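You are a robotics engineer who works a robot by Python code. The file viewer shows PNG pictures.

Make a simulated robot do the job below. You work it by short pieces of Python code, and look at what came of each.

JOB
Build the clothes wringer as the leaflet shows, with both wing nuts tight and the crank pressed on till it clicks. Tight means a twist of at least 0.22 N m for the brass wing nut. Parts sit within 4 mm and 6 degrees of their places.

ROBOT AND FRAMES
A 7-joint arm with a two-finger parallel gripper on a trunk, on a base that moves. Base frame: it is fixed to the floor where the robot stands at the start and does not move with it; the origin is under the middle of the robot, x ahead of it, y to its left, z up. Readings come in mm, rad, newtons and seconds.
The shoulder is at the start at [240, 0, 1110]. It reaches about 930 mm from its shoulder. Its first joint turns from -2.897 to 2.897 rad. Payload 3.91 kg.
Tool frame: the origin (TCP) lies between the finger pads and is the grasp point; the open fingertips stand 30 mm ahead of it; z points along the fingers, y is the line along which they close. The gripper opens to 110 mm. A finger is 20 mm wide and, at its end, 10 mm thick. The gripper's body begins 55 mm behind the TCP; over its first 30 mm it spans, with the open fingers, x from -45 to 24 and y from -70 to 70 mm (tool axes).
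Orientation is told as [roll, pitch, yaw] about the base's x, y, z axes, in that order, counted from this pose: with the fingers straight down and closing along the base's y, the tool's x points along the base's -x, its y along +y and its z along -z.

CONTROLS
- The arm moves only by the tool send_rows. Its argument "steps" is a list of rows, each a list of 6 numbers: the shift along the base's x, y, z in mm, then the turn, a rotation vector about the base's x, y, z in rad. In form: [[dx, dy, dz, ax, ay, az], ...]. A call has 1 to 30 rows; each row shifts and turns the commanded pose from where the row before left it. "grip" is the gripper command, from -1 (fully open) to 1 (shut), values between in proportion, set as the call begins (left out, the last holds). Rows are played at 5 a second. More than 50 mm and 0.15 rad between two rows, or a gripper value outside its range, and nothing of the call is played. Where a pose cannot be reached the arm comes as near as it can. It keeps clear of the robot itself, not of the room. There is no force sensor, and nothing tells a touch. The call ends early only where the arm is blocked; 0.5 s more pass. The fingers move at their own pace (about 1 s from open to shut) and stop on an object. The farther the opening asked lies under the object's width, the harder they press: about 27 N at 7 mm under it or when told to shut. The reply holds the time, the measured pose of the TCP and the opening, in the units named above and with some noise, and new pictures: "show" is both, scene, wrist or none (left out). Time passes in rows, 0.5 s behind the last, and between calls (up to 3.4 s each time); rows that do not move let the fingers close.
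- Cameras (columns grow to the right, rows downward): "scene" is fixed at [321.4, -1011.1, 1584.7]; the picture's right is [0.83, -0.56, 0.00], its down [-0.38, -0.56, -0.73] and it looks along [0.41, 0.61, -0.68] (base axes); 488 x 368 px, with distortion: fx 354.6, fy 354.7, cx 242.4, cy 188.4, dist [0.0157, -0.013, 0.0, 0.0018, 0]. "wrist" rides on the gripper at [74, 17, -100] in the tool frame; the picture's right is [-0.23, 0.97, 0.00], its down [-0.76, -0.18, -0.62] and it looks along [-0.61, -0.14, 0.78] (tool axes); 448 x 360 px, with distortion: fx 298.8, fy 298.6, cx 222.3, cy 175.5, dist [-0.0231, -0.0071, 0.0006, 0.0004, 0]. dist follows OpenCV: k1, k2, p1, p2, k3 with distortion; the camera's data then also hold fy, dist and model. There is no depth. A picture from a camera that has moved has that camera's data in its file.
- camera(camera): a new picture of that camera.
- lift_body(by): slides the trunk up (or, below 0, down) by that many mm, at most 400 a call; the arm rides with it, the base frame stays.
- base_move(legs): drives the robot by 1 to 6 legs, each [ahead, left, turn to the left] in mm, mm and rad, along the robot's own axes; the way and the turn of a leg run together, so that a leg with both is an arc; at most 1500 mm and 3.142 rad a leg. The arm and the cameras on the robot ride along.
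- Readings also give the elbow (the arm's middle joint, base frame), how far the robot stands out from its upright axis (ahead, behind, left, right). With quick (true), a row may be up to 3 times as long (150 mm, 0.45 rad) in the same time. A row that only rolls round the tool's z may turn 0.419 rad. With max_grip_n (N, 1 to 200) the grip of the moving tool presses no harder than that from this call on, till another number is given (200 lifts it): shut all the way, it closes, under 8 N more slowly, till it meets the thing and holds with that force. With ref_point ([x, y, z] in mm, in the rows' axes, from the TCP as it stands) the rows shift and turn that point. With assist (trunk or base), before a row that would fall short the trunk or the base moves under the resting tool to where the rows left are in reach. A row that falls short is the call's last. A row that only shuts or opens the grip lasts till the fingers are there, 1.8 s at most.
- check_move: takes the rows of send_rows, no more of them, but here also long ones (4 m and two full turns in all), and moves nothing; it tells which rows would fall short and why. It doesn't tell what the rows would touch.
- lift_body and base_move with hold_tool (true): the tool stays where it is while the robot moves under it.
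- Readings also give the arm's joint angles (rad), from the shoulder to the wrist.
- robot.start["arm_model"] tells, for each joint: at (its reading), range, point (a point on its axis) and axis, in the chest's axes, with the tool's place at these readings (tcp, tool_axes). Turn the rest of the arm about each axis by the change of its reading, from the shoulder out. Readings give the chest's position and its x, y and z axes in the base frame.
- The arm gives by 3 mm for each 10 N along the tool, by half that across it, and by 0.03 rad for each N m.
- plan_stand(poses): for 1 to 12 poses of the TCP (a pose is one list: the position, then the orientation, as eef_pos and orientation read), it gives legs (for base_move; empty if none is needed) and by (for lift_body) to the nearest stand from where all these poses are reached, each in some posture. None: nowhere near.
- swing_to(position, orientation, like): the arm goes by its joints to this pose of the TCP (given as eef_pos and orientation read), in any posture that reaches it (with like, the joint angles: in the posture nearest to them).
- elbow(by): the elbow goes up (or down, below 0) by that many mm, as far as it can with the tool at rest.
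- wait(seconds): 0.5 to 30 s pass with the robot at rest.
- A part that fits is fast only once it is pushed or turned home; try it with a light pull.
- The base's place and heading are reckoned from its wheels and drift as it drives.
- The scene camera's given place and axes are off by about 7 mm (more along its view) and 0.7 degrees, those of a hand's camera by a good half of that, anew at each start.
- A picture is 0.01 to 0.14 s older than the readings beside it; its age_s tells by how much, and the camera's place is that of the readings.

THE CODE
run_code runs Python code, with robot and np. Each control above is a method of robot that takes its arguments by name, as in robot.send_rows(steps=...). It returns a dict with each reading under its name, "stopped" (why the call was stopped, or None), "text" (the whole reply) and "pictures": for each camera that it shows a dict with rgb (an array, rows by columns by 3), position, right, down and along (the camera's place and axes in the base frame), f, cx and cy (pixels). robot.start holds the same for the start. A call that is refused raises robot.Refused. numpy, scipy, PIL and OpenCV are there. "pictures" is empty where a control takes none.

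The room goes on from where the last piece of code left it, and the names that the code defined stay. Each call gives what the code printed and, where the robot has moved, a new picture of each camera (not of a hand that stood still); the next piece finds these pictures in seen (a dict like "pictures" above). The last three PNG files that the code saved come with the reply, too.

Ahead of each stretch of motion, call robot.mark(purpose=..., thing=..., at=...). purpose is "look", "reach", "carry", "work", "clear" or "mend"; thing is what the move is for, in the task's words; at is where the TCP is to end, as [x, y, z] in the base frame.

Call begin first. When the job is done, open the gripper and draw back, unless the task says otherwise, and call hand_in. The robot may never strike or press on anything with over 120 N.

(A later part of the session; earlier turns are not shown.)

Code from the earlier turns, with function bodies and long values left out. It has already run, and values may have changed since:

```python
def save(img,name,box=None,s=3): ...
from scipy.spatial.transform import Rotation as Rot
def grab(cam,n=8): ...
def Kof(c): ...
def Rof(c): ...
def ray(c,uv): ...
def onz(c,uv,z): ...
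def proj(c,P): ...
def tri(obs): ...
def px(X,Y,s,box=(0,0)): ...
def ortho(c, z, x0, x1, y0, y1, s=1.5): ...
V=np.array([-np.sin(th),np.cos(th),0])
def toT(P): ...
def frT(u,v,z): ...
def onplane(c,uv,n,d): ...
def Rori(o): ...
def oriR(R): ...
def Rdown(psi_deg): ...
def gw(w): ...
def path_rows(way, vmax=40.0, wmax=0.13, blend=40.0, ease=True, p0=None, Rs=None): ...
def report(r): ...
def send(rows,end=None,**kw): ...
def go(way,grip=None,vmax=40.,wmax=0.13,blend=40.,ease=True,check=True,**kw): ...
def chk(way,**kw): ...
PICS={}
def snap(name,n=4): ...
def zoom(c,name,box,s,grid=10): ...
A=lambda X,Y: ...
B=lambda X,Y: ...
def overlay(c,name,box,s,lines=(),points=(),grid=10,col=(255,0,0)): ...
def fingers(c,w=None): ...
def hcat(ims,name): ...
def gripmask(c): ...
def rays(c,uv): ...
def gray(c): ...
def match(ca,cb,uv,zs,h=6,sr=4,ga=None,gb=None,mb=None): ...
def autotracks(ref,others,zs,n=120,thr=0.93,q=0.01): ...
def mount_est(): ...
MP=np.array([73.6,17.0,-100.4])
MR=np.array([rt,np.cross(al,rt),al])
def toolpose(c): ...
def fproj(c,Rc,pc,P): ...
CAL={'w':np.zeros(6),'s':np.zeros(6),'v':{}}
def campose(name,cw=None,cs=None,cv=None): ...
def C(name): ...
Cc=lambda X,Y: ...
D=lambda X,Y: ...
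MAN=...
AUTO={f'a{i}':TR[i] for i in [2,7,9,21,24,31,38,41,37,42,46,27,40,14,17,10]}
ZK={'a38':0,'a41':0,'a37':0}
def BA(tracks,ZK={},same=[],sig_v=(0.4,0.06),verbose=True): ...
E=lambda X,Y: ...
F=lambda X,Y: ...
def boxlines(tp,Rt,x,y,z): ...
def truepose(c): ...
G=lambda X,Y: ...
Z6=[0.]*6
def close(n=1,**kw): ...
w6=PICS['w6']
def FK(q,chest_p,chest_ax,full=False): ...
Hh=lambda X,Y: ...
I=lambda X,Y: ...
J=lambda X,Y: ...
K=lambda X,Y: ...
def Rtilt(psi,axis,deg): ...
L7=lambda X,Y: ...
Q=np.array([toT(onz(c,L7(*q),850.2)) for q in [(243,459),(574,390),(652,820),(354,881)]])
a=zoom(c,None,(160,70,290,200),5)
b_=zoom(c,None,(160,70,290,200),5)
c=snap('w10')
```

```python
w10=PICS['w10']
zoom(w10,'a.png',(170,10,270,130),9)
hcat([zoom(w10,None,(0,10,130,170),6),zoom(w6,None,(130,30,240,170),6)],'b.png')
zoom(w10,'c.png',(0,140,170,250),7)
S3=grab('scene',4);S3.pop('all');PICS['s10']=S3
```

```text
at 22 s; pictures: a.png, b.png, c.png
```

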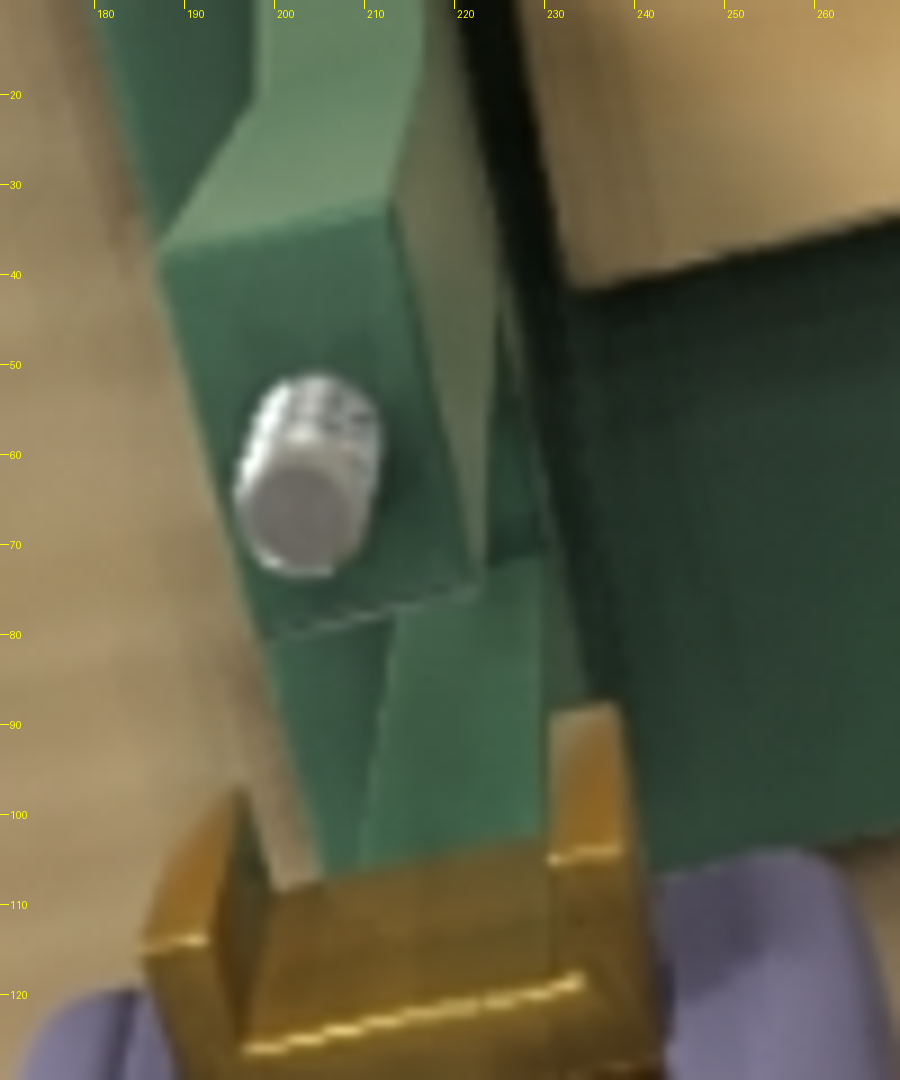

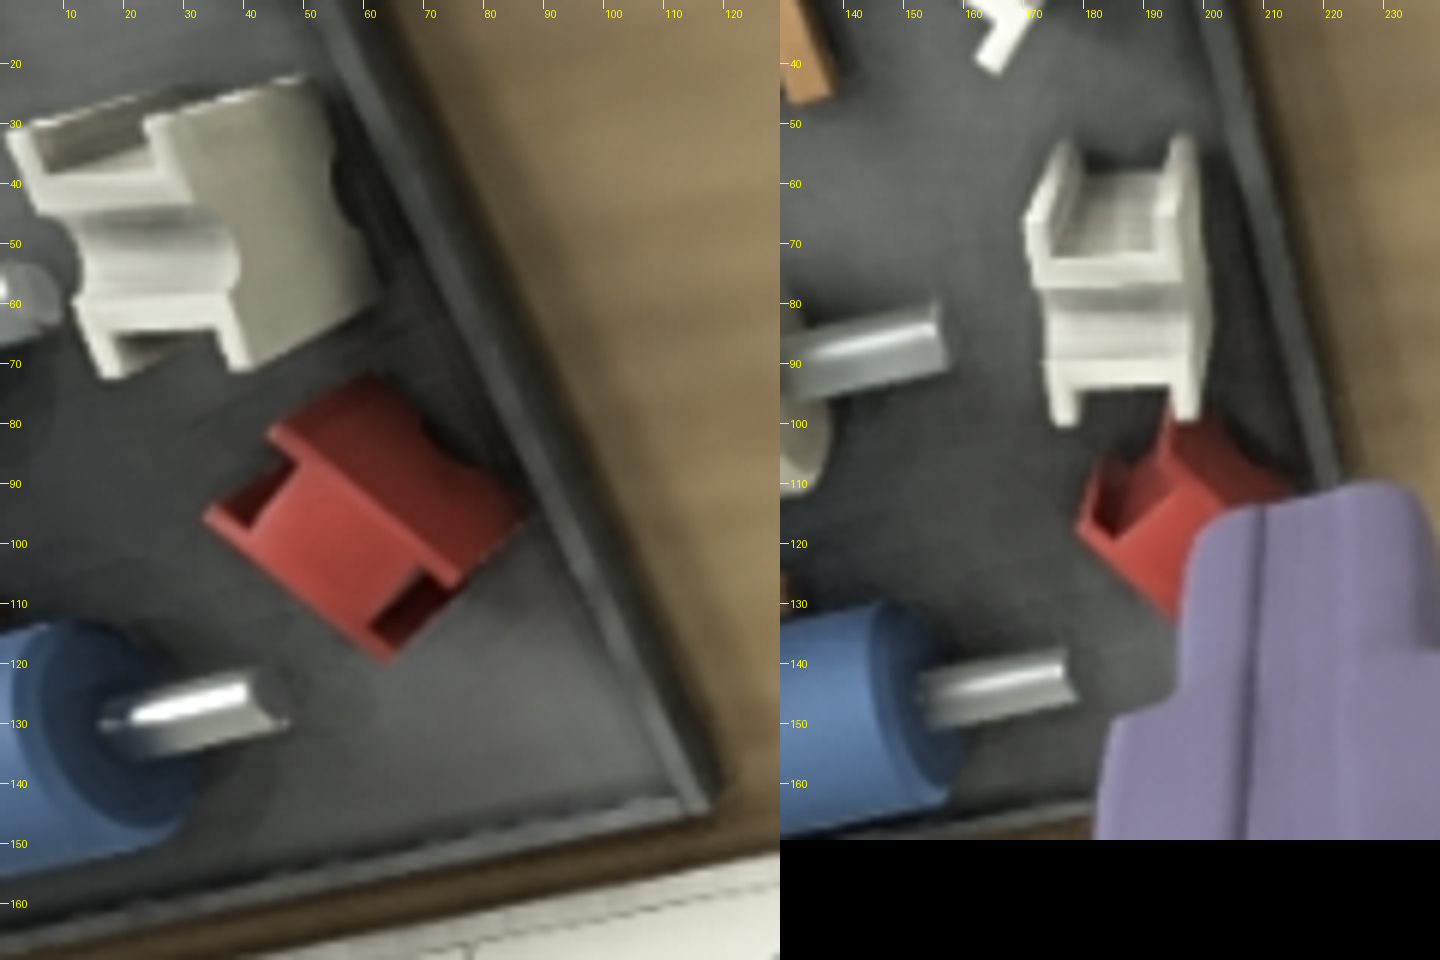

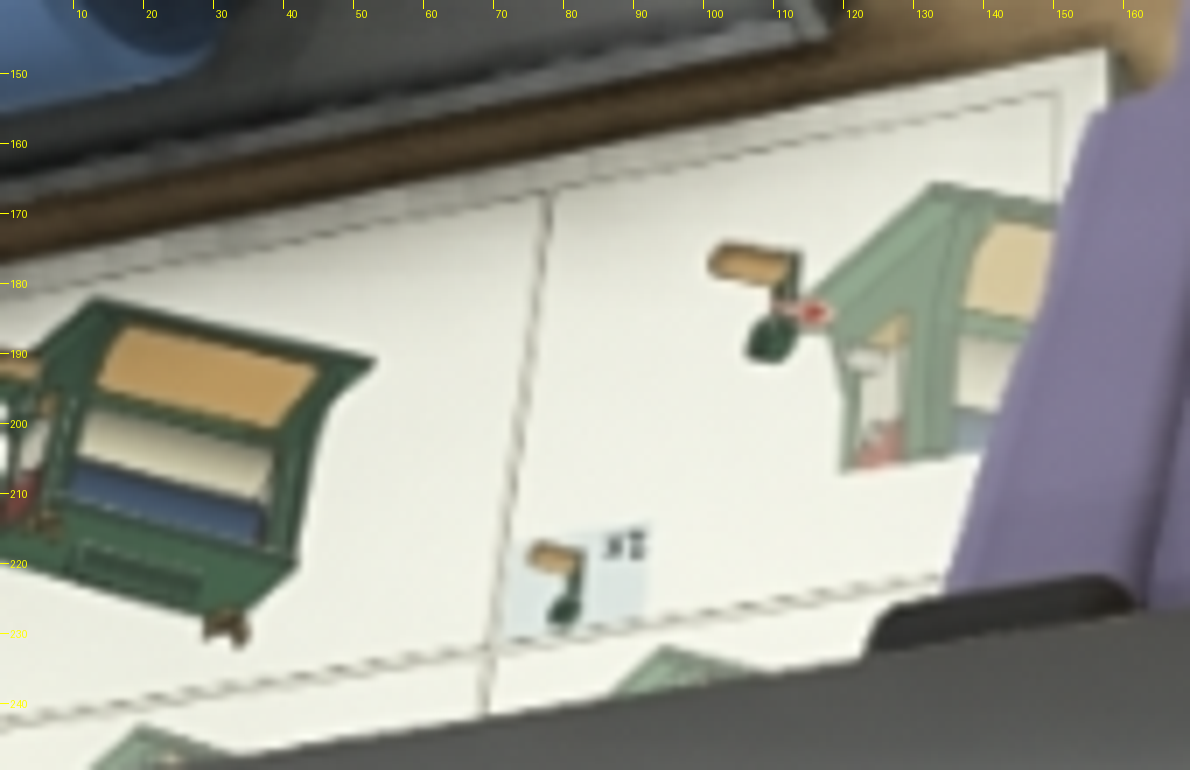

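```python
M_=lambda X,Y:px(X,Y,9,(170,10)); N1=lambda X,Y:px(X,Y,6,(0,10)); N2=lambda X,Y:px(X-780,Y,6,(130,30))
MAN['stud1']['w10']=M_(299,518); MAN['n_tL']['w10']=M_(158,256); MAN['n_tLi']['w10']=M_(264,642)
MAN['n_tL2']=dict(w10=M_(389,204),w6=Hh(811,668)); MAN['n_tLi2']=dict(w10=M_(480,593))
MAN.pop('n_tLi2')
MAN['n_sbR2']=dict(w10=M_(543,553),w6=Hh(420,700))
MAN['w2_a']=dict(w10=N1(7,137),w6=N2(1024,220)); MAN['w2_b']=dict(w10=N1(163,118),w6=N2(1177,207)); MAN['w2_c']=dict(w10=N1(252,369),w6=N2(1199,419)); MAN['w2_d']=dict(w10=N1(99,380),w6=N2(1053,426))
MAN['r2_a']=dict(w10=N1(203,519),w6=N2(1074,527))
MAN['leafc']=dict(w10=px(1108,47,7,(0,140)),w6=px(806,470,3),S0=px(40,438,5,(290,95)))
MAN['hole1']['w7']=L7(1020,368); MAN['barc1']['w7']=L7(872,207); MAN['trayin']['w7']=L7(112,30)
SAME=[['hole1','barc1','barc2','hole2','barc3'],['b1_a','b1_b','b1_c','b1_d'],['n_sbL','n_sbR','n_sbR2'],['n_tL','n_tLi','n_tR','n_tL2'],['fb1','fb2'],['w2_a','w2_b','w2_c','w2_d']]
PT,dd=BA({**MAN,**AUTO},ZK,SAME,sig_v=(0.7,0.07)); print(dd['w6'],dd['w10'],dd['S0'],dd['sts3'])
```

```text
cost 72.96713706542924 n 159
w [1.12, 0.87, -6.63, 0.32, 0.01, 0.28] [0.37, 0.48, 0.75, 0.13, 0.12, 0.08]
s [-3.93, 0.59, 1.5, 0.41, -0.43, -0.14] fg [ 9.9 30.1 -0.7]
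{'w1': [-0.41, 0.75, 0.45, 0.04, 0.02, 0.02], 'w10': [0.79, -0.37, 0.19, -0.01, -0.03, -0.04], 'w2': [-0.03, -0.56, 0.07, -0.02, 0.0, -0.01], 'w3': [0.18, -0.06, -0.43, -0.01, 0.02, 0.01], 'w4': [0.0, 1.59, -0.94, 0.05, 0.01, -0.02], 'w6': [-0.14, -0.22, 0.56, -0.0, -0.0, -0.0], 'w7': [0.39, -0.79, -0.07, -0.02, -0.03, 0.02]}
hole1 [ 702.4 -447.6  844.8] [0.6 0.4 1.1]
barc1 [ 688.3 -457.2  844.9] [0.5 0.4 1.1]
barc2 [ 761.6 -476.   845.1] [0.8 0.6 1.1]
b1_a [ 690.  -508.5  851.1] [0.5 0.5 1.2]
b1_b [ 690.  -483.6  851. ] [0.5 0.4 1.2]
b1_c [ 726.  -483.6  850.9] [0.7 0.5 1.2]
b1_d [ 725.8 -508.9  851. ] [0.6 0.6 1.2]
b1_bot [ 689.8 -483.7  831.9] [0.8 0.6 2.2]
trayin [ 666.5 -510.2  833.3] [0.5 0.5 1.4]
hole2 [ 815.1 -239.4  845.2] [0.8 0.7 1.1]
barc3 [ 829.3 -230.   845.1] [0.8 0.8 1.1]
stick1 [ 848.9 -201.7  834.4] [0.8 0.8 1.5]
stud1 [909.2  20.3 987.5] [0.8 0.6 1.3]
n_sbL [922.5  11.7 869.1] [1.1 0.8 1.9]
n_sbR [946.4  12.2 869.1] [1.2 0.8 1.9]
n_tL [896.4  12.9 968. ] [0.7 0.6 1.3]
n_tLi [921.6  13.  967.8] [0.8 0.6 1.3]
n_tR [972.9  13.2 968. ] [1.1 0.7 1.4]
fb1 [870.8  -9.6 831.5] [1.  0.8 2.2]
fb2 [996.9 -10.1 831.4] [1.6 0.9 2.2]
n_tL2 [896.6  28.  968. ] [0.8 0.6 1.4]
n_sbR2 [946.5  27.6 869.1] [1.  0.7 1.9]
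w2_a [ 866.9 -162.   872.6] [0.7 0.9 1.8]
w2_b [ 870.4 -137.2  872.7] [0.7 0.8 1.8]
w2_c [ 906.3 -143.7  872.9] [0.8 0.9 1.8]
w2_d [ 902.  -169.   872.8] [0.8 1.  1.8]
r2_a [ 928.7 -175.6  858.8] [0.9 1.2 2. ]
leafc [1029.2  -81.9  825.4] [1.2 1.  1.9]
{'hole2': [0.2, -0.0], 'barc3': [0.1, -0.1], 'stick1': [0.0, 0.0], 'stud1': [-0.3, 0.6], 'n_sbL': [0.0, 0.1], 'n_sbR': [-0.0, 0.0], 'n_tL': [0.1, -0.6], 'n_tLi': [0.0, 0.1], 'n_tR': [0.0, 0.0], 'fb1': [0.0, -0.0], 'fb2': [-0.0, 0.1], 'n_tL2': [-0.0, -0.2], 'n_sbR2': [0.0, -0.2], 'w2_a': [0.3, 0.3], 'w2_b': [-0.0, 0.2], 'w2_c': [-0.3, -0.2], 'w2_d': [-0.1, -0.1], 'r2_a': [-0.0, 0.2], 'leafc': [-0.2, -0.2]} {'stud1': [0.2, -0.3], 'n_tL': [-0.1, 0.3], 'n_tLi': [-0.1, -0.0], 'n_tL2': [0.0, 0.1], 'n_sbR2': [-0.0, 0.2], 'w2_a': [-0.2, -0.1], 'w2_b': [0.0, -0.2], 'w2_c': [0.2, 0.1], 'w2_d': [0.1, 0.1], 'r2_a': [0.0, -0.2], 'leafc': [0.1, 0.0]} {'hole1': [-0.7, -0.2], 'b1_a': [0.1, 0.1], 'b1_b': [0.1, 0.0], 'b1_c': [-0.3, 0.1], 'b1_d': [-0.0, 0.2], 'trayin': [0.2, -0.1], 'hole2': [0.5, 0.6], 'barc3': [0.3, 0.7], 'stick1': [-0.0, 0.0], 'stud1': [-0.2, -0.2], 'n_sbL': [-0.2, 0.2], 'n_sbR': [-0.1, -0.0], 'n_tL': [1.0, -0.1], 'n_tLi': [-0.3, -0.6], 'n_tR': [-0.0, 0.3], 'fb1': [0.2, 0.1], 'fb2': [-0.2, -0.1], 'leafc': [0.1, -0.3]} [ 0.1 -1.6]
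at 22 s; pictures: none, as the robot has not moved
```

```python
c=C('w10'); O=lambda X,Y:px(X,Y,4,(130,0))
def camT(name):
    c=C(name); k=CAL['v'].get(name,np.zeros(6)); R,p=campose(name)
    Rm=Rot.from_rotvec(np.radians(CAL['w'][3:])).as_matrix()@MR; pm=MP+MR.T@CAL['w'][:3]
    Rt=R.T@Rm; return p-Rt@pm,Rt
tp,Rt=camT('w10'); print(toT(tp), toT(tp-PICS['w10']['cmd_p']))
for n in ['w1','w2','w3','w4','w6','w7']: print(n,toT(camT(n)[0]-PICS[n]['cmd_p']))
for dz in (12.5,13.5,14.5):
    zt=tp[2]-dz
    Q=np.array([toT(onz(c,q,zt)) for q in [M_(141,948),M_(622,850),M_(208,938),M_(549,861),M_(243,1051),M_(584,982),O(301,712),O(328,708),O(331,665),O(455,644)]])
    print(dz,Q[:,:2].tolist().__repr__()[:0],np.round(Q[:,:2],1).tolist())
    print('  bottom',[toT(onz(c,q,zt-19.5))[:2] for q in [M_(230,790),M_(617,701),M_(550,712)]])
print('post',[toT(onz(c,M_(*q),968))[:2] for q in [(158,256),(389,204),(480,593),(264,642)]])
```

```text
[ 939.    24.3 1040.7] [-1.   3.3  2.7]
w1 [-0.3  1.1  0.5]
w2 [-0.1  0.6  1.4]
w3 [-1.3  0.5  1.8]
w4 [-0.5  1.6  1.8]
w6 [-1.9  2.7  1.2]
w7 [-1.9  1.5  1. ]
12.5  [[918.1, 12.8], [918.2, 37.0], [918.3, 16.2], [918.0, 33.4], [924.6, 16.3], [924.6, 33.8], [952.9, 12.7], [953.0, 16.2], [946.8, 18.1], [947.0, 33.7]]
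  bottom [array([917.7,  15.6]), array([917.4,  37.4]), array([917.3,  33.7])]
13.5  [[918.5, 12.6], [918.6, 36.9], [918.7, 16.0], [918.4, 33.3], [925.0, 16.0], [925.0, 33.7], [953.6, 12.5], [953.7, 16.0], [947.4, 17.9], [947.6, 33.6]]
  bottom [array([918. ,  15.4]), array([917.8,  37.4]), array([917.6,  33.7])]
14.5  [[918.9, 12.3], [919.0, 36.9], [919.1, 15.8], [918.8, 33.3], [925.4, 15.8], [925.4, 33.7], [954.2, 12.2], [954.3, 15.8], [948.0, 17.7], [948.3, 33.5]]
  bottom [array([918.4,  15.2]), array([918.1,  37.3]), array([917.9,  33.6])]
post [array([896.2,  12.9]), array([896.5,  28. ]), array([921.5,  28.2]), array([921.5,  13. ])]
at 22 s; pictures: none, as the robot has not moved
```

```python
go([((937.7,16.8,1020),None),((937.7,16.8,1004),None)],vmax=15,blend=5)
c=snap('w11'); truepose(c); zoom(c,'a.png',(160,20,280,150),8)
```

```text
t 23.0 TCP(T) [ 936.6   17.6 1004.6] err(T) [-1.1  0.8  0.6] roterr [0.17, 0.24, 0.19] w 25.1 stop None q [-0.963, 1.735, 1.496, 1.501, 1.374, 1.719, 2.576] elbow [ 629.3  178.7 1174.7]
true TCP [ 937.3   18.2 1005.5] minus cmd [-0.4  1.4  1.5] rot [0.12, 0.14, 0.12]
at 23 s; pictures: scene, wrist, a.png
```

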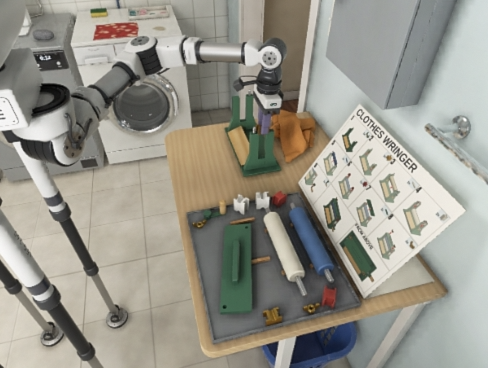

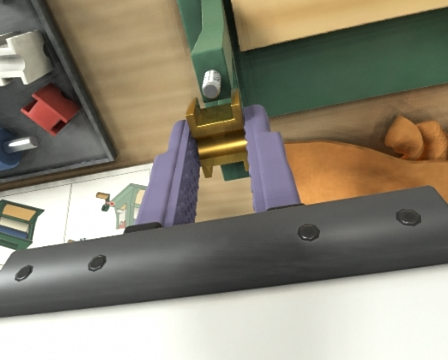

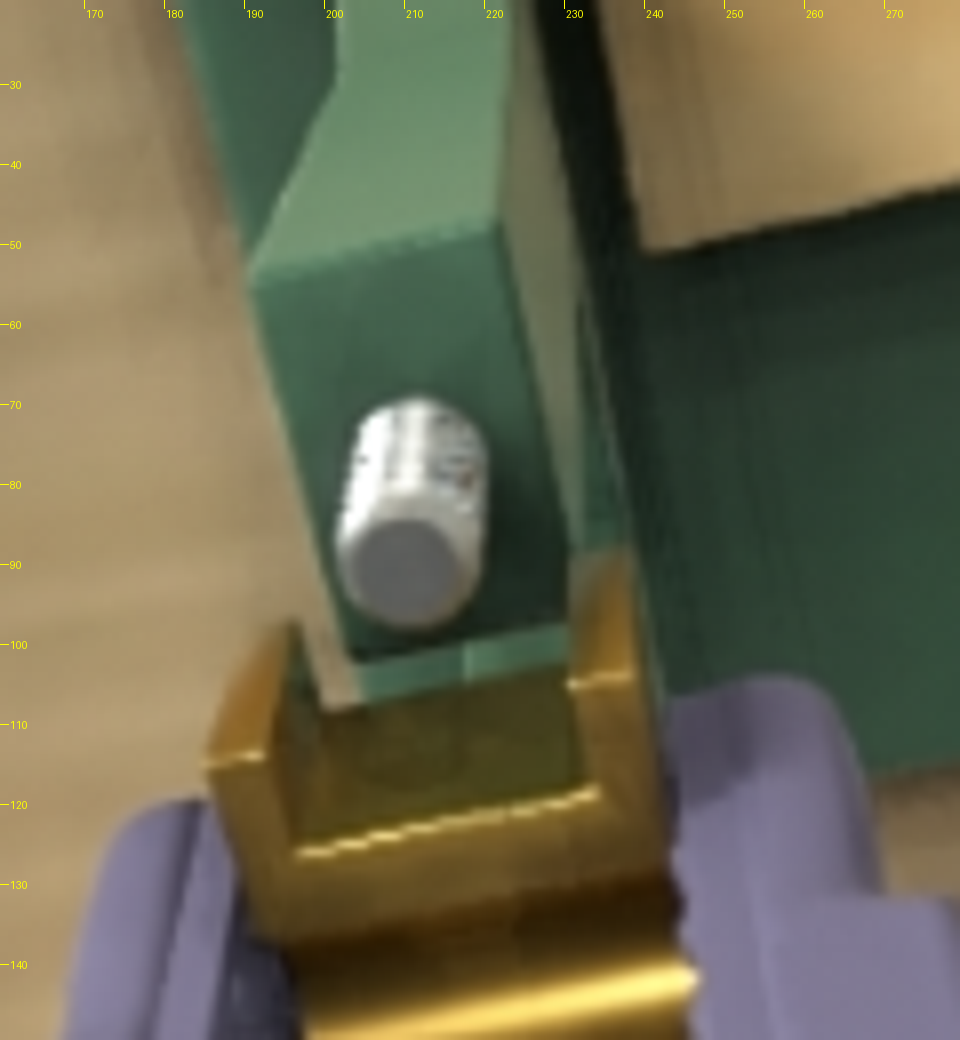

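```python
P_=lambda X,Y:px(X,Y,8,(160,20)); c=C('w11'); tp,Rt=camT('w11')
print('post',[toT(onz(c,P_(*q),968))[:2] for q in [(248,272),(497,218),(565,622),(350,663),(555,500)]],'stud',toT(onz(c,P_(405,572),987.5)))
zb=tp[2]-34
print('blk',zb,[toT(onz(c,P_(*q),zb))[:2] for q in [(300,622),(322,712),(570,664),(570,558),(630,545)]])
zoom(c,'a.png',(180,140,270,200),9)
```

```text
post [array([896.6,  12.1]), array([896.9,  27.2]), array([921.8,  26.1]), array([921.5,  11.8]), array([913.9,  27.1])] stud [910.1  19.4 987.5]
blk 971.5125601442764 [array([916.9,  10. ]), array([923. ,   9.8]), array([923.3,  26.1]), array([916.6,  27.5]), array([916.6,  31.2])]
at 23 s; pictures: a.png
```

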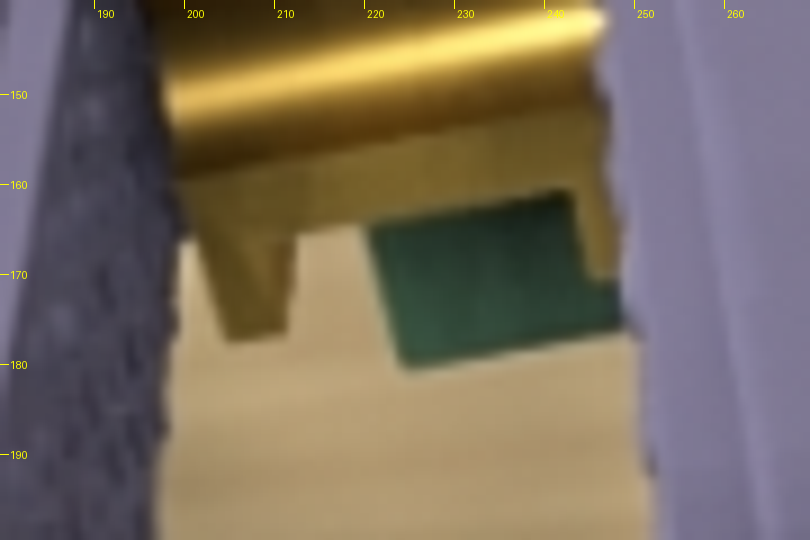

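```python
go([((937.7,17.5,1001),None),((937.7,17.5,990),None)],vmax=6,blend=1,ease=False)
c=snap('w12',2); truepose(c); zoom(c,'a.png',(160,20,280,190),6)
```

```text
t 23.9 TCP(T) [936.3  19.4 991.4] err(T) [-1.4  1.9  1.4] roterr [0.11, 0.24, 0.19] w 25.1 stop None q [-0.969, 1.717, 1.511, 1.511, 1.391, 1.702, 2.574] elbow [ 630.9  178.5 1165.2]
true TCP [936.7  19.1 990.6] minus cmd [-1.   1.6  0.6] rot [0.14, 0.11, 0.1]
at 24 s; pictures: scene, wrist, a.png
```

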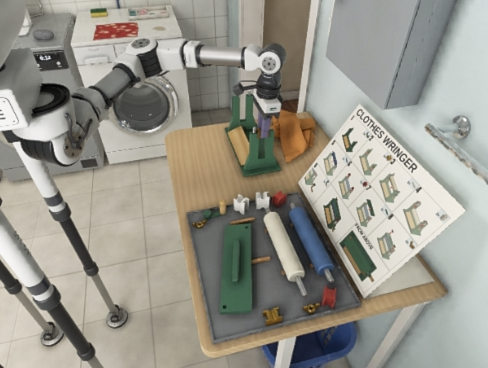

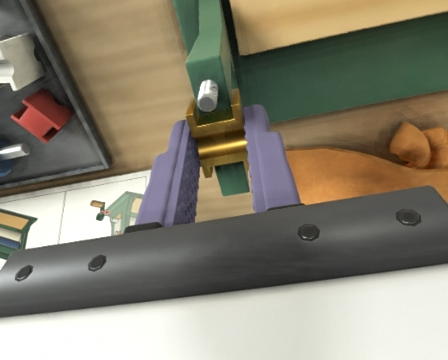

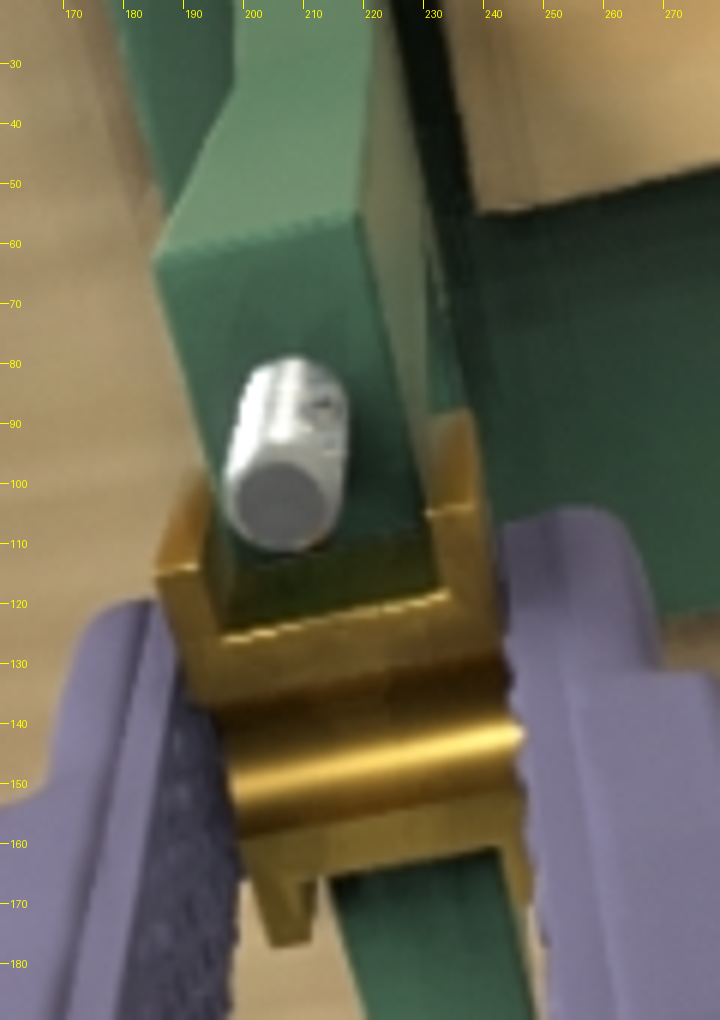

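```python
go([((937.7,17.5,917),None)],vmax=18)
c=snap('w13',2); truepose(c); zoom(c,'a.png',(140,20,300,230),5)
S=grab('scene',4);S.pop('all');PICS['s13']=S
tp,Rt=toolpose(c)
overlay(C('s13'),'b.png',(225,85,305,180),10,boxlines(tp,Rt,(-45,24),(-70,70),(-55,-85)))
```

```text
t 25.4 TCP(T) [936.3  18.5 917.4] err(T) [-1.4  1.   0.4] roterr [0.17, 0.24, 0.19] w 25.1 stop None q [-0.972, 1.627, 1.6, 1.541, 1.478, 1.606, 2.566] elbow [ 627.2  182.3 1130.5]
true TCP [936.5  18.9 918.6] minus cmd [-1.2  1.4  1.6] rot [0.26, 0.12, 0.14]
at 25 s; pictures: scene, wrist, a.png, b.png
```

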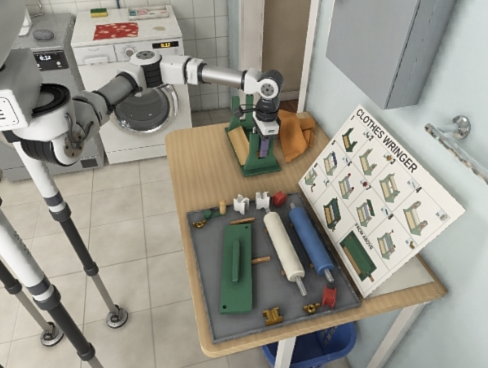

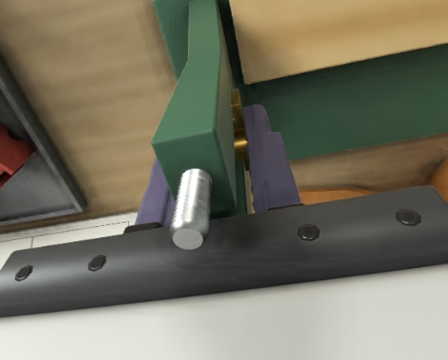

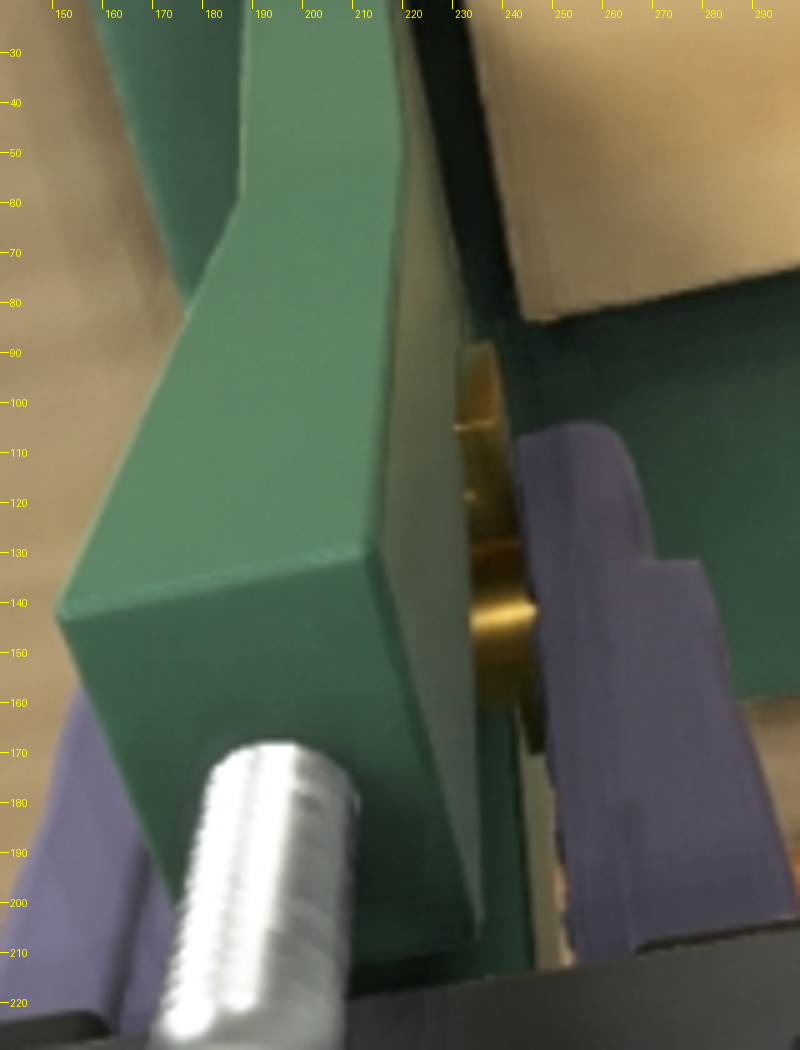

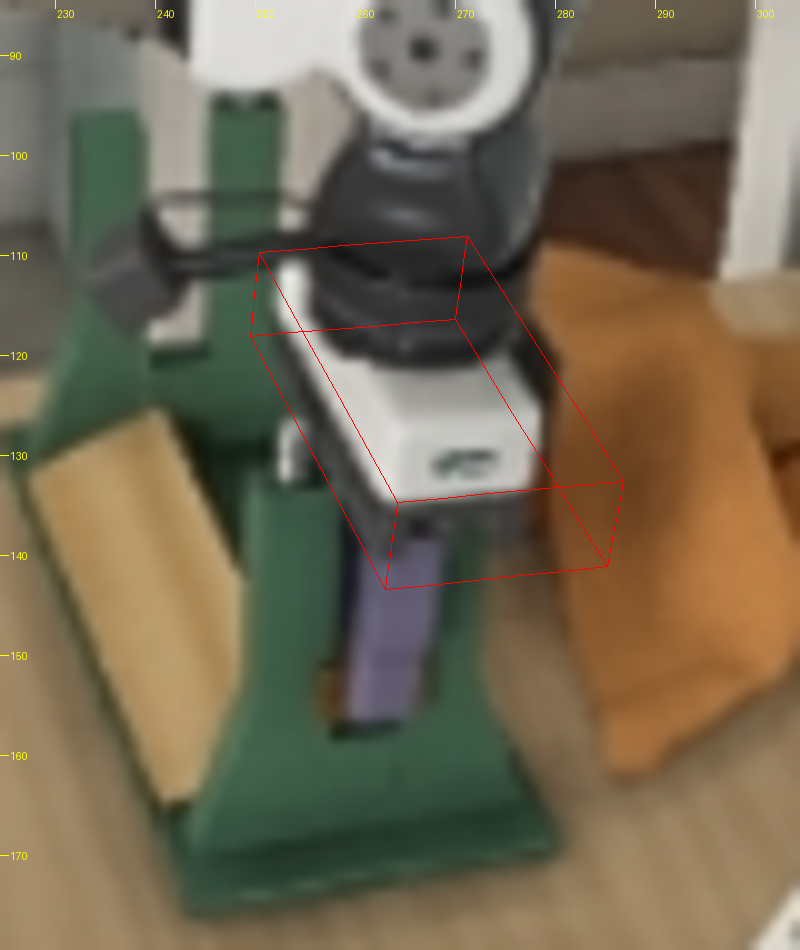

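```python
c=C('w7'); L8=lambda X,Y:px(X,Y,8,(150,130))
print([toT(onz(c,L8(*q),851)) for q in [(583,475),(840,430),(893,650)]])
print([toT(onz(C('S0'),D(*q),851)) for q in [(755,262),(945,203),(987,322),(790,380)]])
Rb2=Rtilt(180,V,-4)
robot.mark(purpose="clear",thing="brass bearing",at=[float(x) for x in frT(938,17.5,1030)])
send([Z6],grip=gw(34))
go([((937.7,17.5,1030),None)],vmax=35)
c=snap('w14',2); zoom(c,'a.png',(160,20,280,150),7)
S=grab('scene',4);S.pop('all');PICS['s14']=S; zoom(S,'b.png',(225,85,305,180),10)
```

```text
[array([ 781.7, -508.9,  851. ]), array([ 781.5, -484. ,  851. ]), array([ 810. , -483.2,  851. ])]
[array([ 781.8, -485.4,  851. ]), array([ 819.4, -483.5,  851. ]), array([ 818.9, -507.4,  851. ]), array([ 781. , -508.6,  851. ])]
t 26.1 TCP(T) [936.2  18.3 917.4] err(T) [-1.5  0.8  0.4] roterr [0.17, 0.24, 0.01] w 34.0 stop None q [-0.972, 1.627, 1.6, 1.541, 1.478, 1.606, 2.566] elbow [ 627.2  182.3 1130.5]
t 27.6 TCP(T) [ 937.    19.  1030.9] err(T) [-0.7  1.5  0.9] roterr [0.17, 0.24, 0.01] w 34.0 stop None q [-0.962, 1.77, 1.47, 1.48, 1.346, 1.751, 2.587] elbow [ 629.7  175.7 1187.9]
at 28 s; pictures: scene, wrist, a.png, b.png
```

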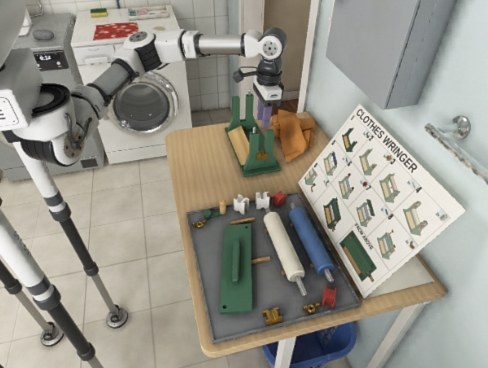

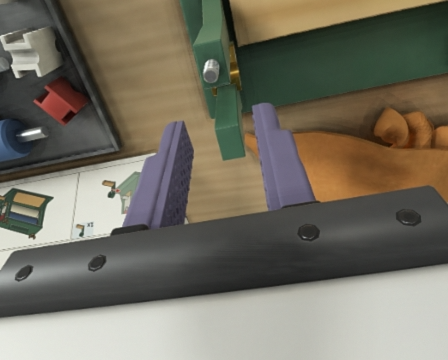

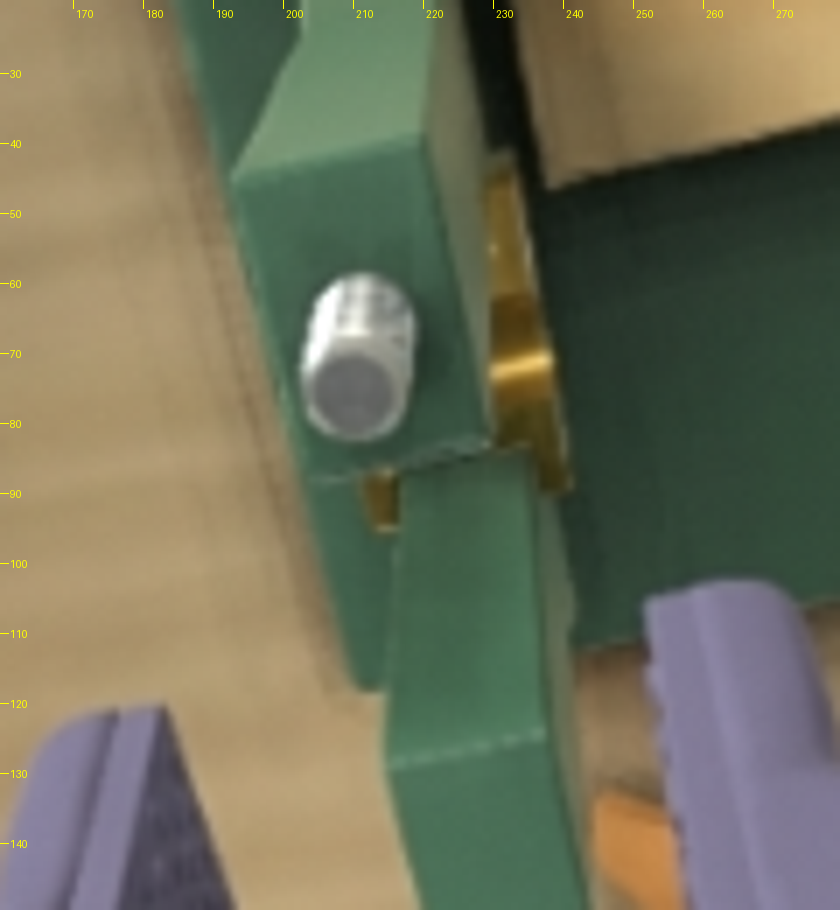

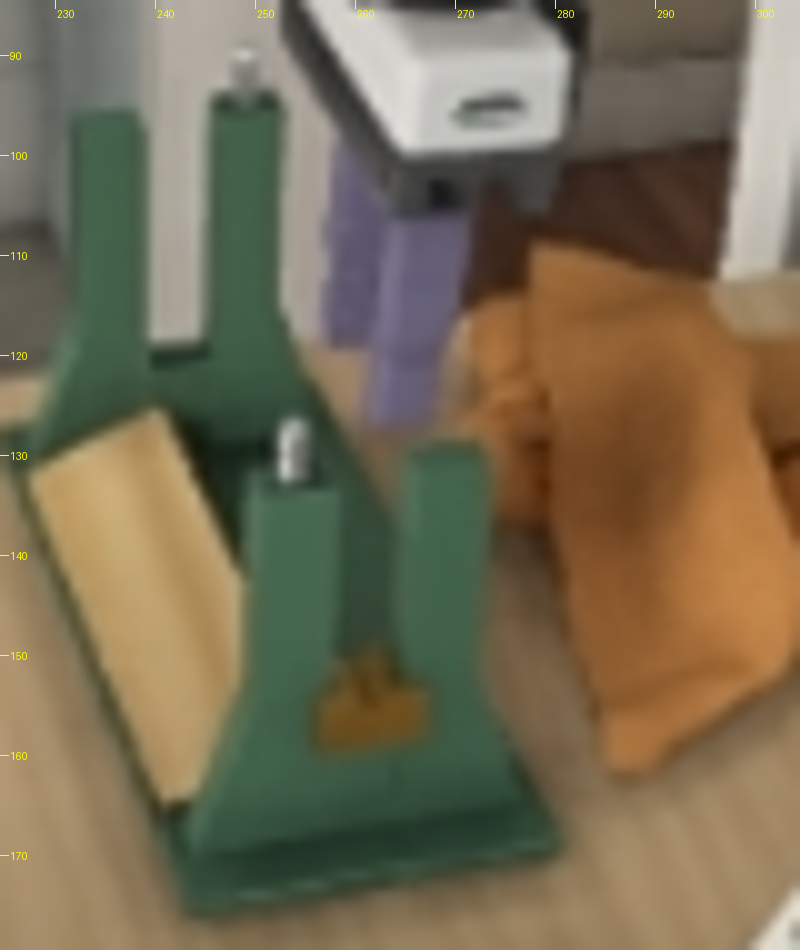

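```python
robot.mark(purpose="reach",thing="second brass bearing",at=[float(x) for x in frT(798,-497,864)])
Rb2=Rtilt(181.5,V,-4)
way=[((870,-245,1010),Rdown(90)),((806,-480,965),Rtilt(172,V,-4)),((798.5,-497.5,922),Rb2)]
chk(way,wmax=0.148)
go(way,grip=gw(38),wmax=0.148,blend=50)
c=snap('w15'); truepose(c); zoom(c,'a.png',(100,0,400,215),4)
```

```text
23 every row is in reach
t 32.7 TCP(T) [ 795.5 -495.5  922.9] err(T) [-3.   2.   0.9] roterr [-0.01, -0.01, 0.04] w 38.1 stop None q [0.047, 1.868, 1.831, 1.571, 1.337, 1.321, -1.593] elbow [ 738.4 -145.8 1207.4]
true TCP [ 797.4 -495.2  923.3] minus cmd [-1.1  2.3  1.3] rot [-0.04, 0.05, -0.03]
at 33 s; pictures: scene, wrist, a.png
```

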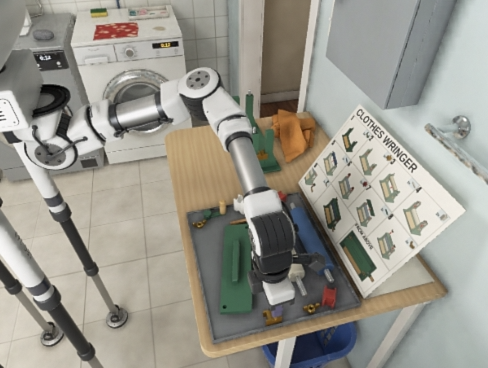

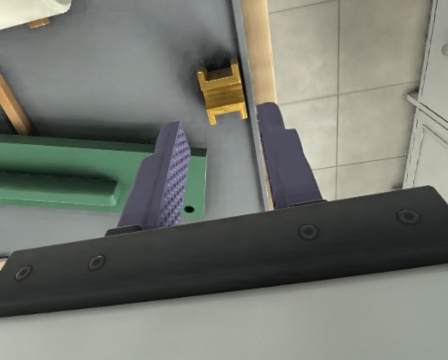

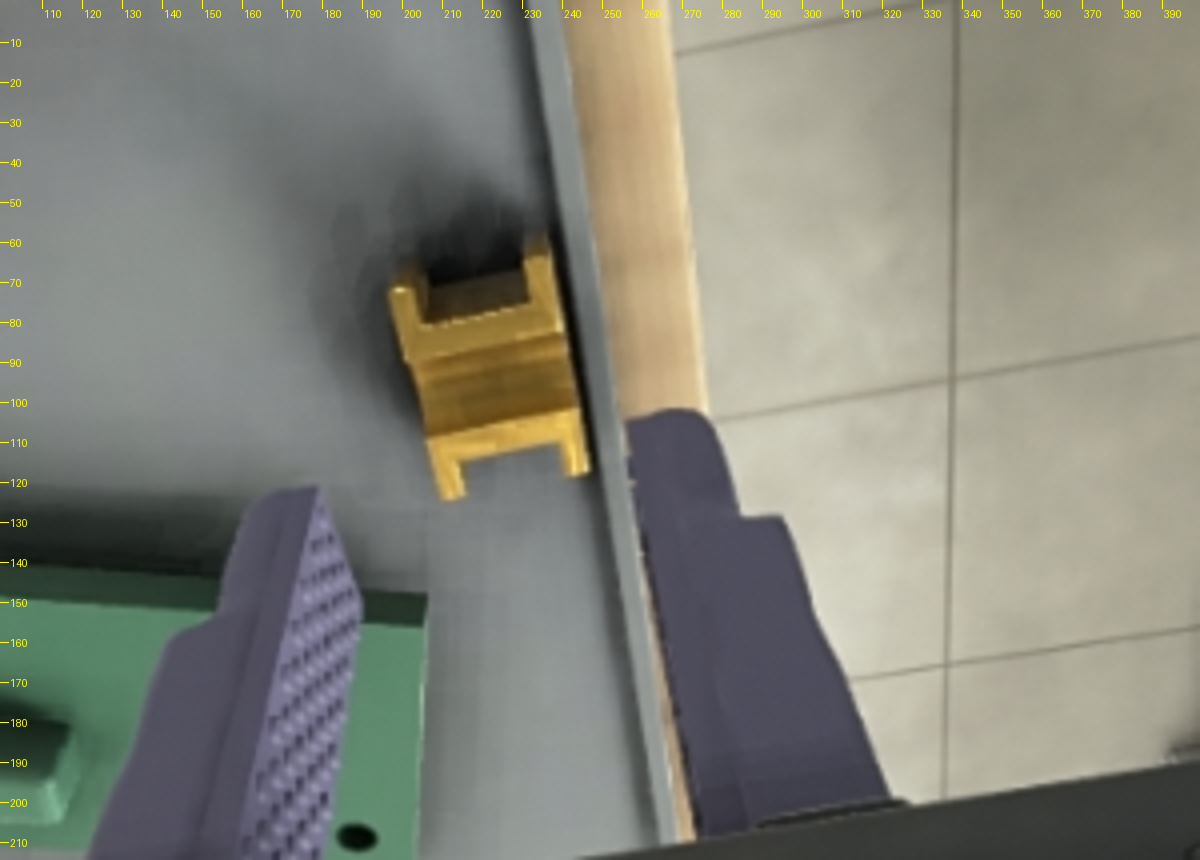

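```python
w15=PICS['w15']; Q15=lambda X,Y:px(X,Y,4,(100,0))
c=C('w15'); print(proj(c,[PT['a41'],PT['a38']]))
MAN['hole1']['w15']=Q15(357,838); MAN['barc2']['w15']=Q15(425,626)
MAN['b2_a']=dict(w7=L8(583,475),w15=Q15(591,474),S0=D(790,380)); MAN['b2_b']=dict(w7=L8(840,430),w15=Q15(442,501),S0=D(755,262))
MAN['b2_c']=dict(w15=Q15(387,290),S0=D(945,203)); MAN['b2_d']=dict(w15=Q15(551,250),S0=D(987,322))
SAME=[['hole1','barc1','barc2','hole2','barc3'],['b1_a','b1_b','b1_c','b1_d','b2_a','b2_b','b2_c','b2_d'],['n_sbL','n_sbR','n_sbR2'],['n_tL','n_tLi','n_tR','n_tL2'],['fb1','fb2'],['w2_a','w2_b','w2_c','w2_d']]
MAN['stud1']['w11']=P_(405,572); MAN['n_tL']['w11']=P_(248,272); MAN['n_tL2']['w11']=P_(497,218); MAN['n_tLi']['w11']=P_(350,663)
R13=lambda X,Y:px(X,Y,5,(140,20))
MAN['n_tL']['w13']=R13(56,615); MAN['n_tL2']['w13']=R13(373,547); MAN['stud1']['w13']=(187.3,237.5)
AUTO['a41']['w15']=Q15(953,378)
PT,dd=BA({**MAN,**AUTO},ZK,SAME,sig_v=(0.7,0.07)); print(dd['w15'],dd['w13'],dd['w7'])
tp,Rt=camT('w15'); print(toT(tp),toT(tp+30*Rt[:,2]),toT(tp-w15['cmd_p']))
```

```text
[[ 338.9   -4.8]
 [ 343.4 -138.2]]
cost 449.9524875191971 n 191
w [0.96, 2.6, -6.37, -0.33, -0.04, 0.25] [0.32, 0.46, 0.72, 0.12, 0.1, 0.07]
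s [3.88, -0.91, -2.98, 0.49, 0.05, -0.31] fg [ 9.9 30.2 -0.7]
{'w1': [-0.44, 2.14, 0.28, 0.13, 0.03, -0.02], 'w10': [0.45, 0.03, 0.34, -0.01, -0.02, -0.05], 'w11': [0.38, -0.45, -0.06, 0.0, -0.02, 0.0], 'w13': [0.15, -0.75, -0.12, -0.01, 0.0, -0.01], 'w15': [0.14, 0.2, -0.33, -0.07, -0.03, 0.04], 'w2': [0.06, -0.14, 0.2, -0.04, 0.01, -0.02], 'w3': [0.25, -0.5, -0.28, -0.05, 0.02, 0.0], 'w4': [0.18, 0.16, -0.67, 0.01, 0.01, -0.03], 'w6': [-0.17, 0.43, 0.74, 0.03, 0.01, -0.01], 'w7': [0.45, -1.1, -0.34, -0.02, -0.03, 0.02]}
hole1 [ 701.8 -447.1  843.8] [0.4 0.4 0.9]
barc1 [ 687.4 -456.8  844.3] [0.4 0.4 1. ]
barc2 [ 758.8 -475.1  844.9] [0.5 0.5 0.9]
b1_a [ 690.2 -508.8  847.3] [0.4 0.4 0.9]
b1_b [ 690.3 -483.4  847.3] [0.4 0.4 0.9]
b1_c [ 726.7 -483.4  847.2] [0.5 0.4 0.9]
b1_d [ 726.5 -509.   847.3] [0.5 0.4 0.9]
b1_bot [ 689.4 -483.4  828.9] [0.7 0.5 2.1]
trayin [ 665.9 -510.4  830.2] [0.4 0.4 1.3]
hole2 [ 813.8 -239.3  844.6] [0.6 0.6 0.9]
barc3 [ 828.2 -230.   844.6] [0.6 0.7 0.9]
stick1 [ 847.7 -201.5  833.7] [0.7 0.7 1.5]
stud1 [909.4  19.9 988.2] [0.5 0.4 1. ]
n_sbL [921.3  11.9 869.4] [0.9 0.6 1.6]
n_sbR [945.1  12.4 869.4] [0.9 0.6 1.6]
n_tL [896.3  12.7 968.9] [0.5 0.4 1.1]
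n_tLi [921.   12.6 968.6] [0.6 0.4 1.1]
n_tR [971.8  12.6 968.7] [0.9 0.5 1.1]
fb1 [869.6  -8.9 831. ] [0.8 0.7 2. ]
fb2 [995.3  -9.7 830.9] [1.4 0.7 2. ]
n_tL2 [896.3  27.8 968.6] [0.5 0.4 1.1]
n_sbR2 [945.2  27.7 869.4] [0.8 0.5 1.6]
w2_a [ 865.7 -161.6  873.3] [0.6 0.8 1.5]
w2_b [ 869.2 -136.8  873.4] [0.5 0.7 1.5]
w2_c [ 904.9 -143.2  873.5] [0.6 0.8 1.5]
w2_d [ 900.7 -168.4  873.4] [0.6 0.9 1.5]
r2_a [ 927.2 -175.1  859. ] [0.6 1.1 1.8]
leafc [1027.4  -81.5  824.4] [0.9 0.8 1.6]
b2_a [ 783.1 -509.3  847.2] [0.5 0.4 0.9]
b2_b [ 783.1 -483.8  847.1] [0.5 0.4 0.9]
b2_c [ 819.6 -483.1  847.3] [0.5 0.5 0.9]
b2_d [ 820.5 -509.   847.3] [0.5 0.5 0.9]
{'hole1': [0.7, 7.3], 'barc2': [0.2, -0.7], 'b2_a': [-0.2, 0.2], 'b2_b': [0.2, 0.1], 'b2_c': [0.0, -0.1], 'b2_d': [-0.1, 0.1], 'a41': [-1.6, -89.7]} {'stud1': [0.1, 0.0], 'n_tL': [-0.0, -0.3], 'n_tL2': [-0.1, 0.2]} {'hole1': [-0.0, -0.2], 'barc1': [-0.1, -0.7], 'trayin': [0.4, 0.6], 'b2_a': [-0.2, 0.1], 'b2_b': [0.1, 0.1]}
[ 797.6 -495.4  923.6] [ 799.7 -495.5  893.7] [-0.9  2.1  1.6]
at 33 s; pictures: none, as the robot has not moved
```

```python
AUTO['a41'].pop('w15')
SAME=SAME[1:]
PT,dd=BA({**MAN,**AUTO},ZK,SAME,sig_v=(0.7,0.07)); print(dd['w15'],dd['w13'],dd['w7'],dd['w1'],dd['S0'])
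tp,Rt=camT('w15'); print(toT(tp),toT(tp+30*Rt[:,2]),toT(tp-w15['cmd_p']))
```

```text
cost 64.66545070886872 n 184
w [0.99, 1.06, -6.74, 0.26, -0.03, 0.24] [0.33, 0.46, 0.72, 0.12, 0.11, 0.07]
s [-0.4, -0.61, -1.11, 0.45, -0.23, -0.13] fg [ 9.9 30.  -0.7]
{'w1': [-0.34, 0.46, 0.06, 0.05, 0.01, -0.01], 'w10': [0.31, -0.18, 0.08, -0.02, -0.01, -0.03], 'w11': [0.19, -0.39, -0.13, 0.0, -0.01, 0.01], 'w13': [-0.03, 0.1, 0.06, -0.0, 0.0, -0.0], 'w15': [0.07, 0.05, 0.12, 0.0, -0.01, 0.0], 'w2': [0.19, -0.49, -0.35, -0.03, -0.01, -0.01], 'w3': [0.35, -0.1, 0.02, -0.02, 0.01, -0.0], 'w4': [0.22, 1.21, -0.33, 0.04, 0.0, -0.0], 'w6': [-0.56, 0.08, 0.04, -0.01, 0.03, 0.01], 'w7': [0.64, -0.4, 0.16, -0.01, -0.03, -0.0]}
hole1 [ 704.6 -446.6  839.5] [0.4 0.4 1. ]
barc1 [ 690.6 -456.3  837.6] [0.6 0.4 1.7]
barc2 [ 759.2 -475.2  848.4] [0.5 0.4 1. ]
b1_a [ 690.5 -508.6  849.4] [0.4 0.4 0.9]
b1_b [ 690.6 -483.5  849.4] [0.4 0.4 0.9]
b1_c [ 726.9 -483.4  849.3] [0.5 0.4 0.9]
b1_d [ 726.6 -508.9  849.4] [0.5 0.4 0.9]
b1_bot [ 690.4 -483.5  829.9] [0.7 0.5 2.1]
trayin [ 667.  -510.3  831.2] [0.4 0.4 1.3]
hole2 [ 814.4 -239.2  847.3] [0.7 0.6 1.1]
barc3 [ 828.6 -229.6  847.9] [0.7 0.7 1.3]
stick1 [ 848.5 -202.   835. ] [0.7 0.7 1.5]
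stud1 [909.2  19.8 988.3] [0.5 0.4 1. ]
n_sbL [922.   11.3 870. ] [0.9 0.6 1.6]
n_sbR [946.   11.8 869.9] [1.  0.6 1.6]
n_tL [896.3  12.5 968.9] [0.5 0.4 1.1]
n_tLi [921.1  12.4 968.7] [0.6 0.4 1.1]
n_tR [972.5  12.7 968.8] [0.9 0.5 1.1]
fb1 [870.3 -10.  832.4] [0.9 0.7 2. ]
fb2 [996.3 -10.6 832.4] [1.4 0.7 2. ]
n_tL2 [896.3  27.6 968.6] [0.5 0.4 1.1]
n_sbR2 [946.1  27.2 869.9] [0.8 0.5 1.5]
w2_a [ 866.7 -162.5  872.8] [0.6 0.8 1.5]
w2_b [ 870.2 -137.6  872.9] [0.6 0.8 1.5]
w2_c [ 906.1 -144.2  873. ] [0.6 0.8 1.5]
w2_d [ 901.8 -169.5  873. ] [0.6 0.9 1.5]
r2_a [ 928.5 -176.1  859. ] [0.7 1.1 1.8]
leafc [1028.8  -82.2  826. ] [0.9 0.8 1.6]
b2_a [ 783.4 -509.1  849.4] [0.5 0.4 0.9]
b2_b [ 783.3 -483.9  849.3] [0.5 0.4 0.9]
b2_c [ 819.5 -483.3  849.4] [0.5 0.5 0.9]
b2_d [ 820.4 -508.8  849.4] [0.5 0.5 0.9]
{'hole1': [0.0, 0.0], 'barc2': [0.1, 0.0], 'b2_a': [-0.1, 0.1], 'b2_b': [0.2, -0.0], 'b2_c': [-0.0, -0.1], 'b2_d': [-0.1, 0.0]} {'stud1': [0.1, 0.0], 'n_tL': [-0.0, -0.3], 'n_tL2': [-0.1, 0.3]} {'hole1': [0.1, -0.0], 'barc1': [-0.1, -0.2], 'trayin': [0.2, 0.2], 'b2_a': [-0.1, -0.1], 'b2_b': [0.1, -0.0]} {'hole1': [0.1, 0.1], 'barc1': [-0.1, -0.0], 'barc2': [0.2, -0.2], 'b1_c': [-0.0, -0.2], 'b1_d': [-0.1, 0.0], 'b1_bot': [0.2, 0.0], 'trayin': [-0.0, 0.3], 'hole2': [0.1, 0.1], 'a38': [0.1, -0.0], 'a41': [0.0, 0.1], 'a37': [0.0, 0.0], 'a14': [-0.1, 0.0], 'a17': [-0.2, 0.0], 'a10': [-0.1, -0.1]} {'hole1': [-0.0, 0.1], 'b1_a': [0.0, 0.1], 'b1_b': [0.0, -0.0], 'b1_c': [-0.3, 0.1], 'b1_d': [-0.1, 0.2], 'trayin': [0.2, -0.1], 'hole2': [0.1, 0.2], 'barc3': [-0.0, 0.0], 'stick1': [-0.1, 0.0], 'stud1': [-0.1, -0.1], 'n_sbL': [-0.2, 0.2], 'n_sbR': [-0.1, -0.0], 'n_tL': [1.1, -0.1], 'n_tLi': [-0.3, -0.5], 'n_tR': [-0.0, 0.4], 'fb1': [0.2, 0.1], 'fb2': [-0.1, -0.1], 'leafc': [0.1, -0.3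], 'b2_a': [0.6, 0.1], 'b2_b': [-0.0, -0.6], 'b2_c': [-0.5, 0.1], 'b2_d': [0.3, 0.6]}
[ 797.3 -495.3  923.3] [ 799.4 -495.3  893.3] [-1.2  2.2  1.3]
at 33 s; pictures: none, as the robot has not moved
```

```python
Rb2=Rtilt(180.7,V,-4)
go([((800.8,-498.5,895),Rb2),((800.8,-498.5,862.7),None)],grip=gw(33),vmax=20,blend=10)
close(1)
c=snap('w16',2); truepose(c); a=zoom(c,None,(160,70,290,200),5)
robot.mark(purpose="carry",thing="second brass bearing",at=[float(x) for x in frT(932,245,917)])
go([((800.8,-498.5,893),None)],vmax=15)
c=snap('w17',3); truepose(c); b_=zoom(c,None,(160,70,290,200),5); hcat([a,b_],'a.png')
```

```text
t 34.1 TCP(T) [ 799.3 -495.6  864.2] err(T) [-1.5  2.9  1.5] roterr [0.11, -0.01, 0.1] w 33.1 stop None q [0.072, 1.785, 1.904, 1.555, 1.412, 1.25, -1.597] elbow [ 745.9 -155.3 1175.8]
t 34.8 TCP(T) [ 799.3 -495.7  864.2] err(T) [-1.5  2.8  1.5] roterr [-0.01, -0.01, 0.09] w 25.0 stop None q [0.072, 1.785, 1.904, 1.555, 1.412, 1.25, -1.597] elbow [ 745.9 -155.3 1175.8]
true TCP [ 799.5 -496.6  865. ] minus cmd [-1.3  1.9  2.3] rot [0.01, 0.02, 0.06]
t 36.1 TCP(T) [ 799.  -496.2  894.3] err(T) [-1.8  2.3  1.3] roterr [-0.01, -0.01, 0.09] w 25.0 stop None q [0.059, 1.826, 1.868, 1.56, 1.374, 1.286, -1.587] elbow [ 743.9 -148.2 1192.8]
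true TCP [ 798.2 -496.2  893.2] minus cmd [-2.6  2.3  0.2] rot [-0.01, -0.03, 0.12]
at 36 s; pictures: scene, wrist, a.png
```

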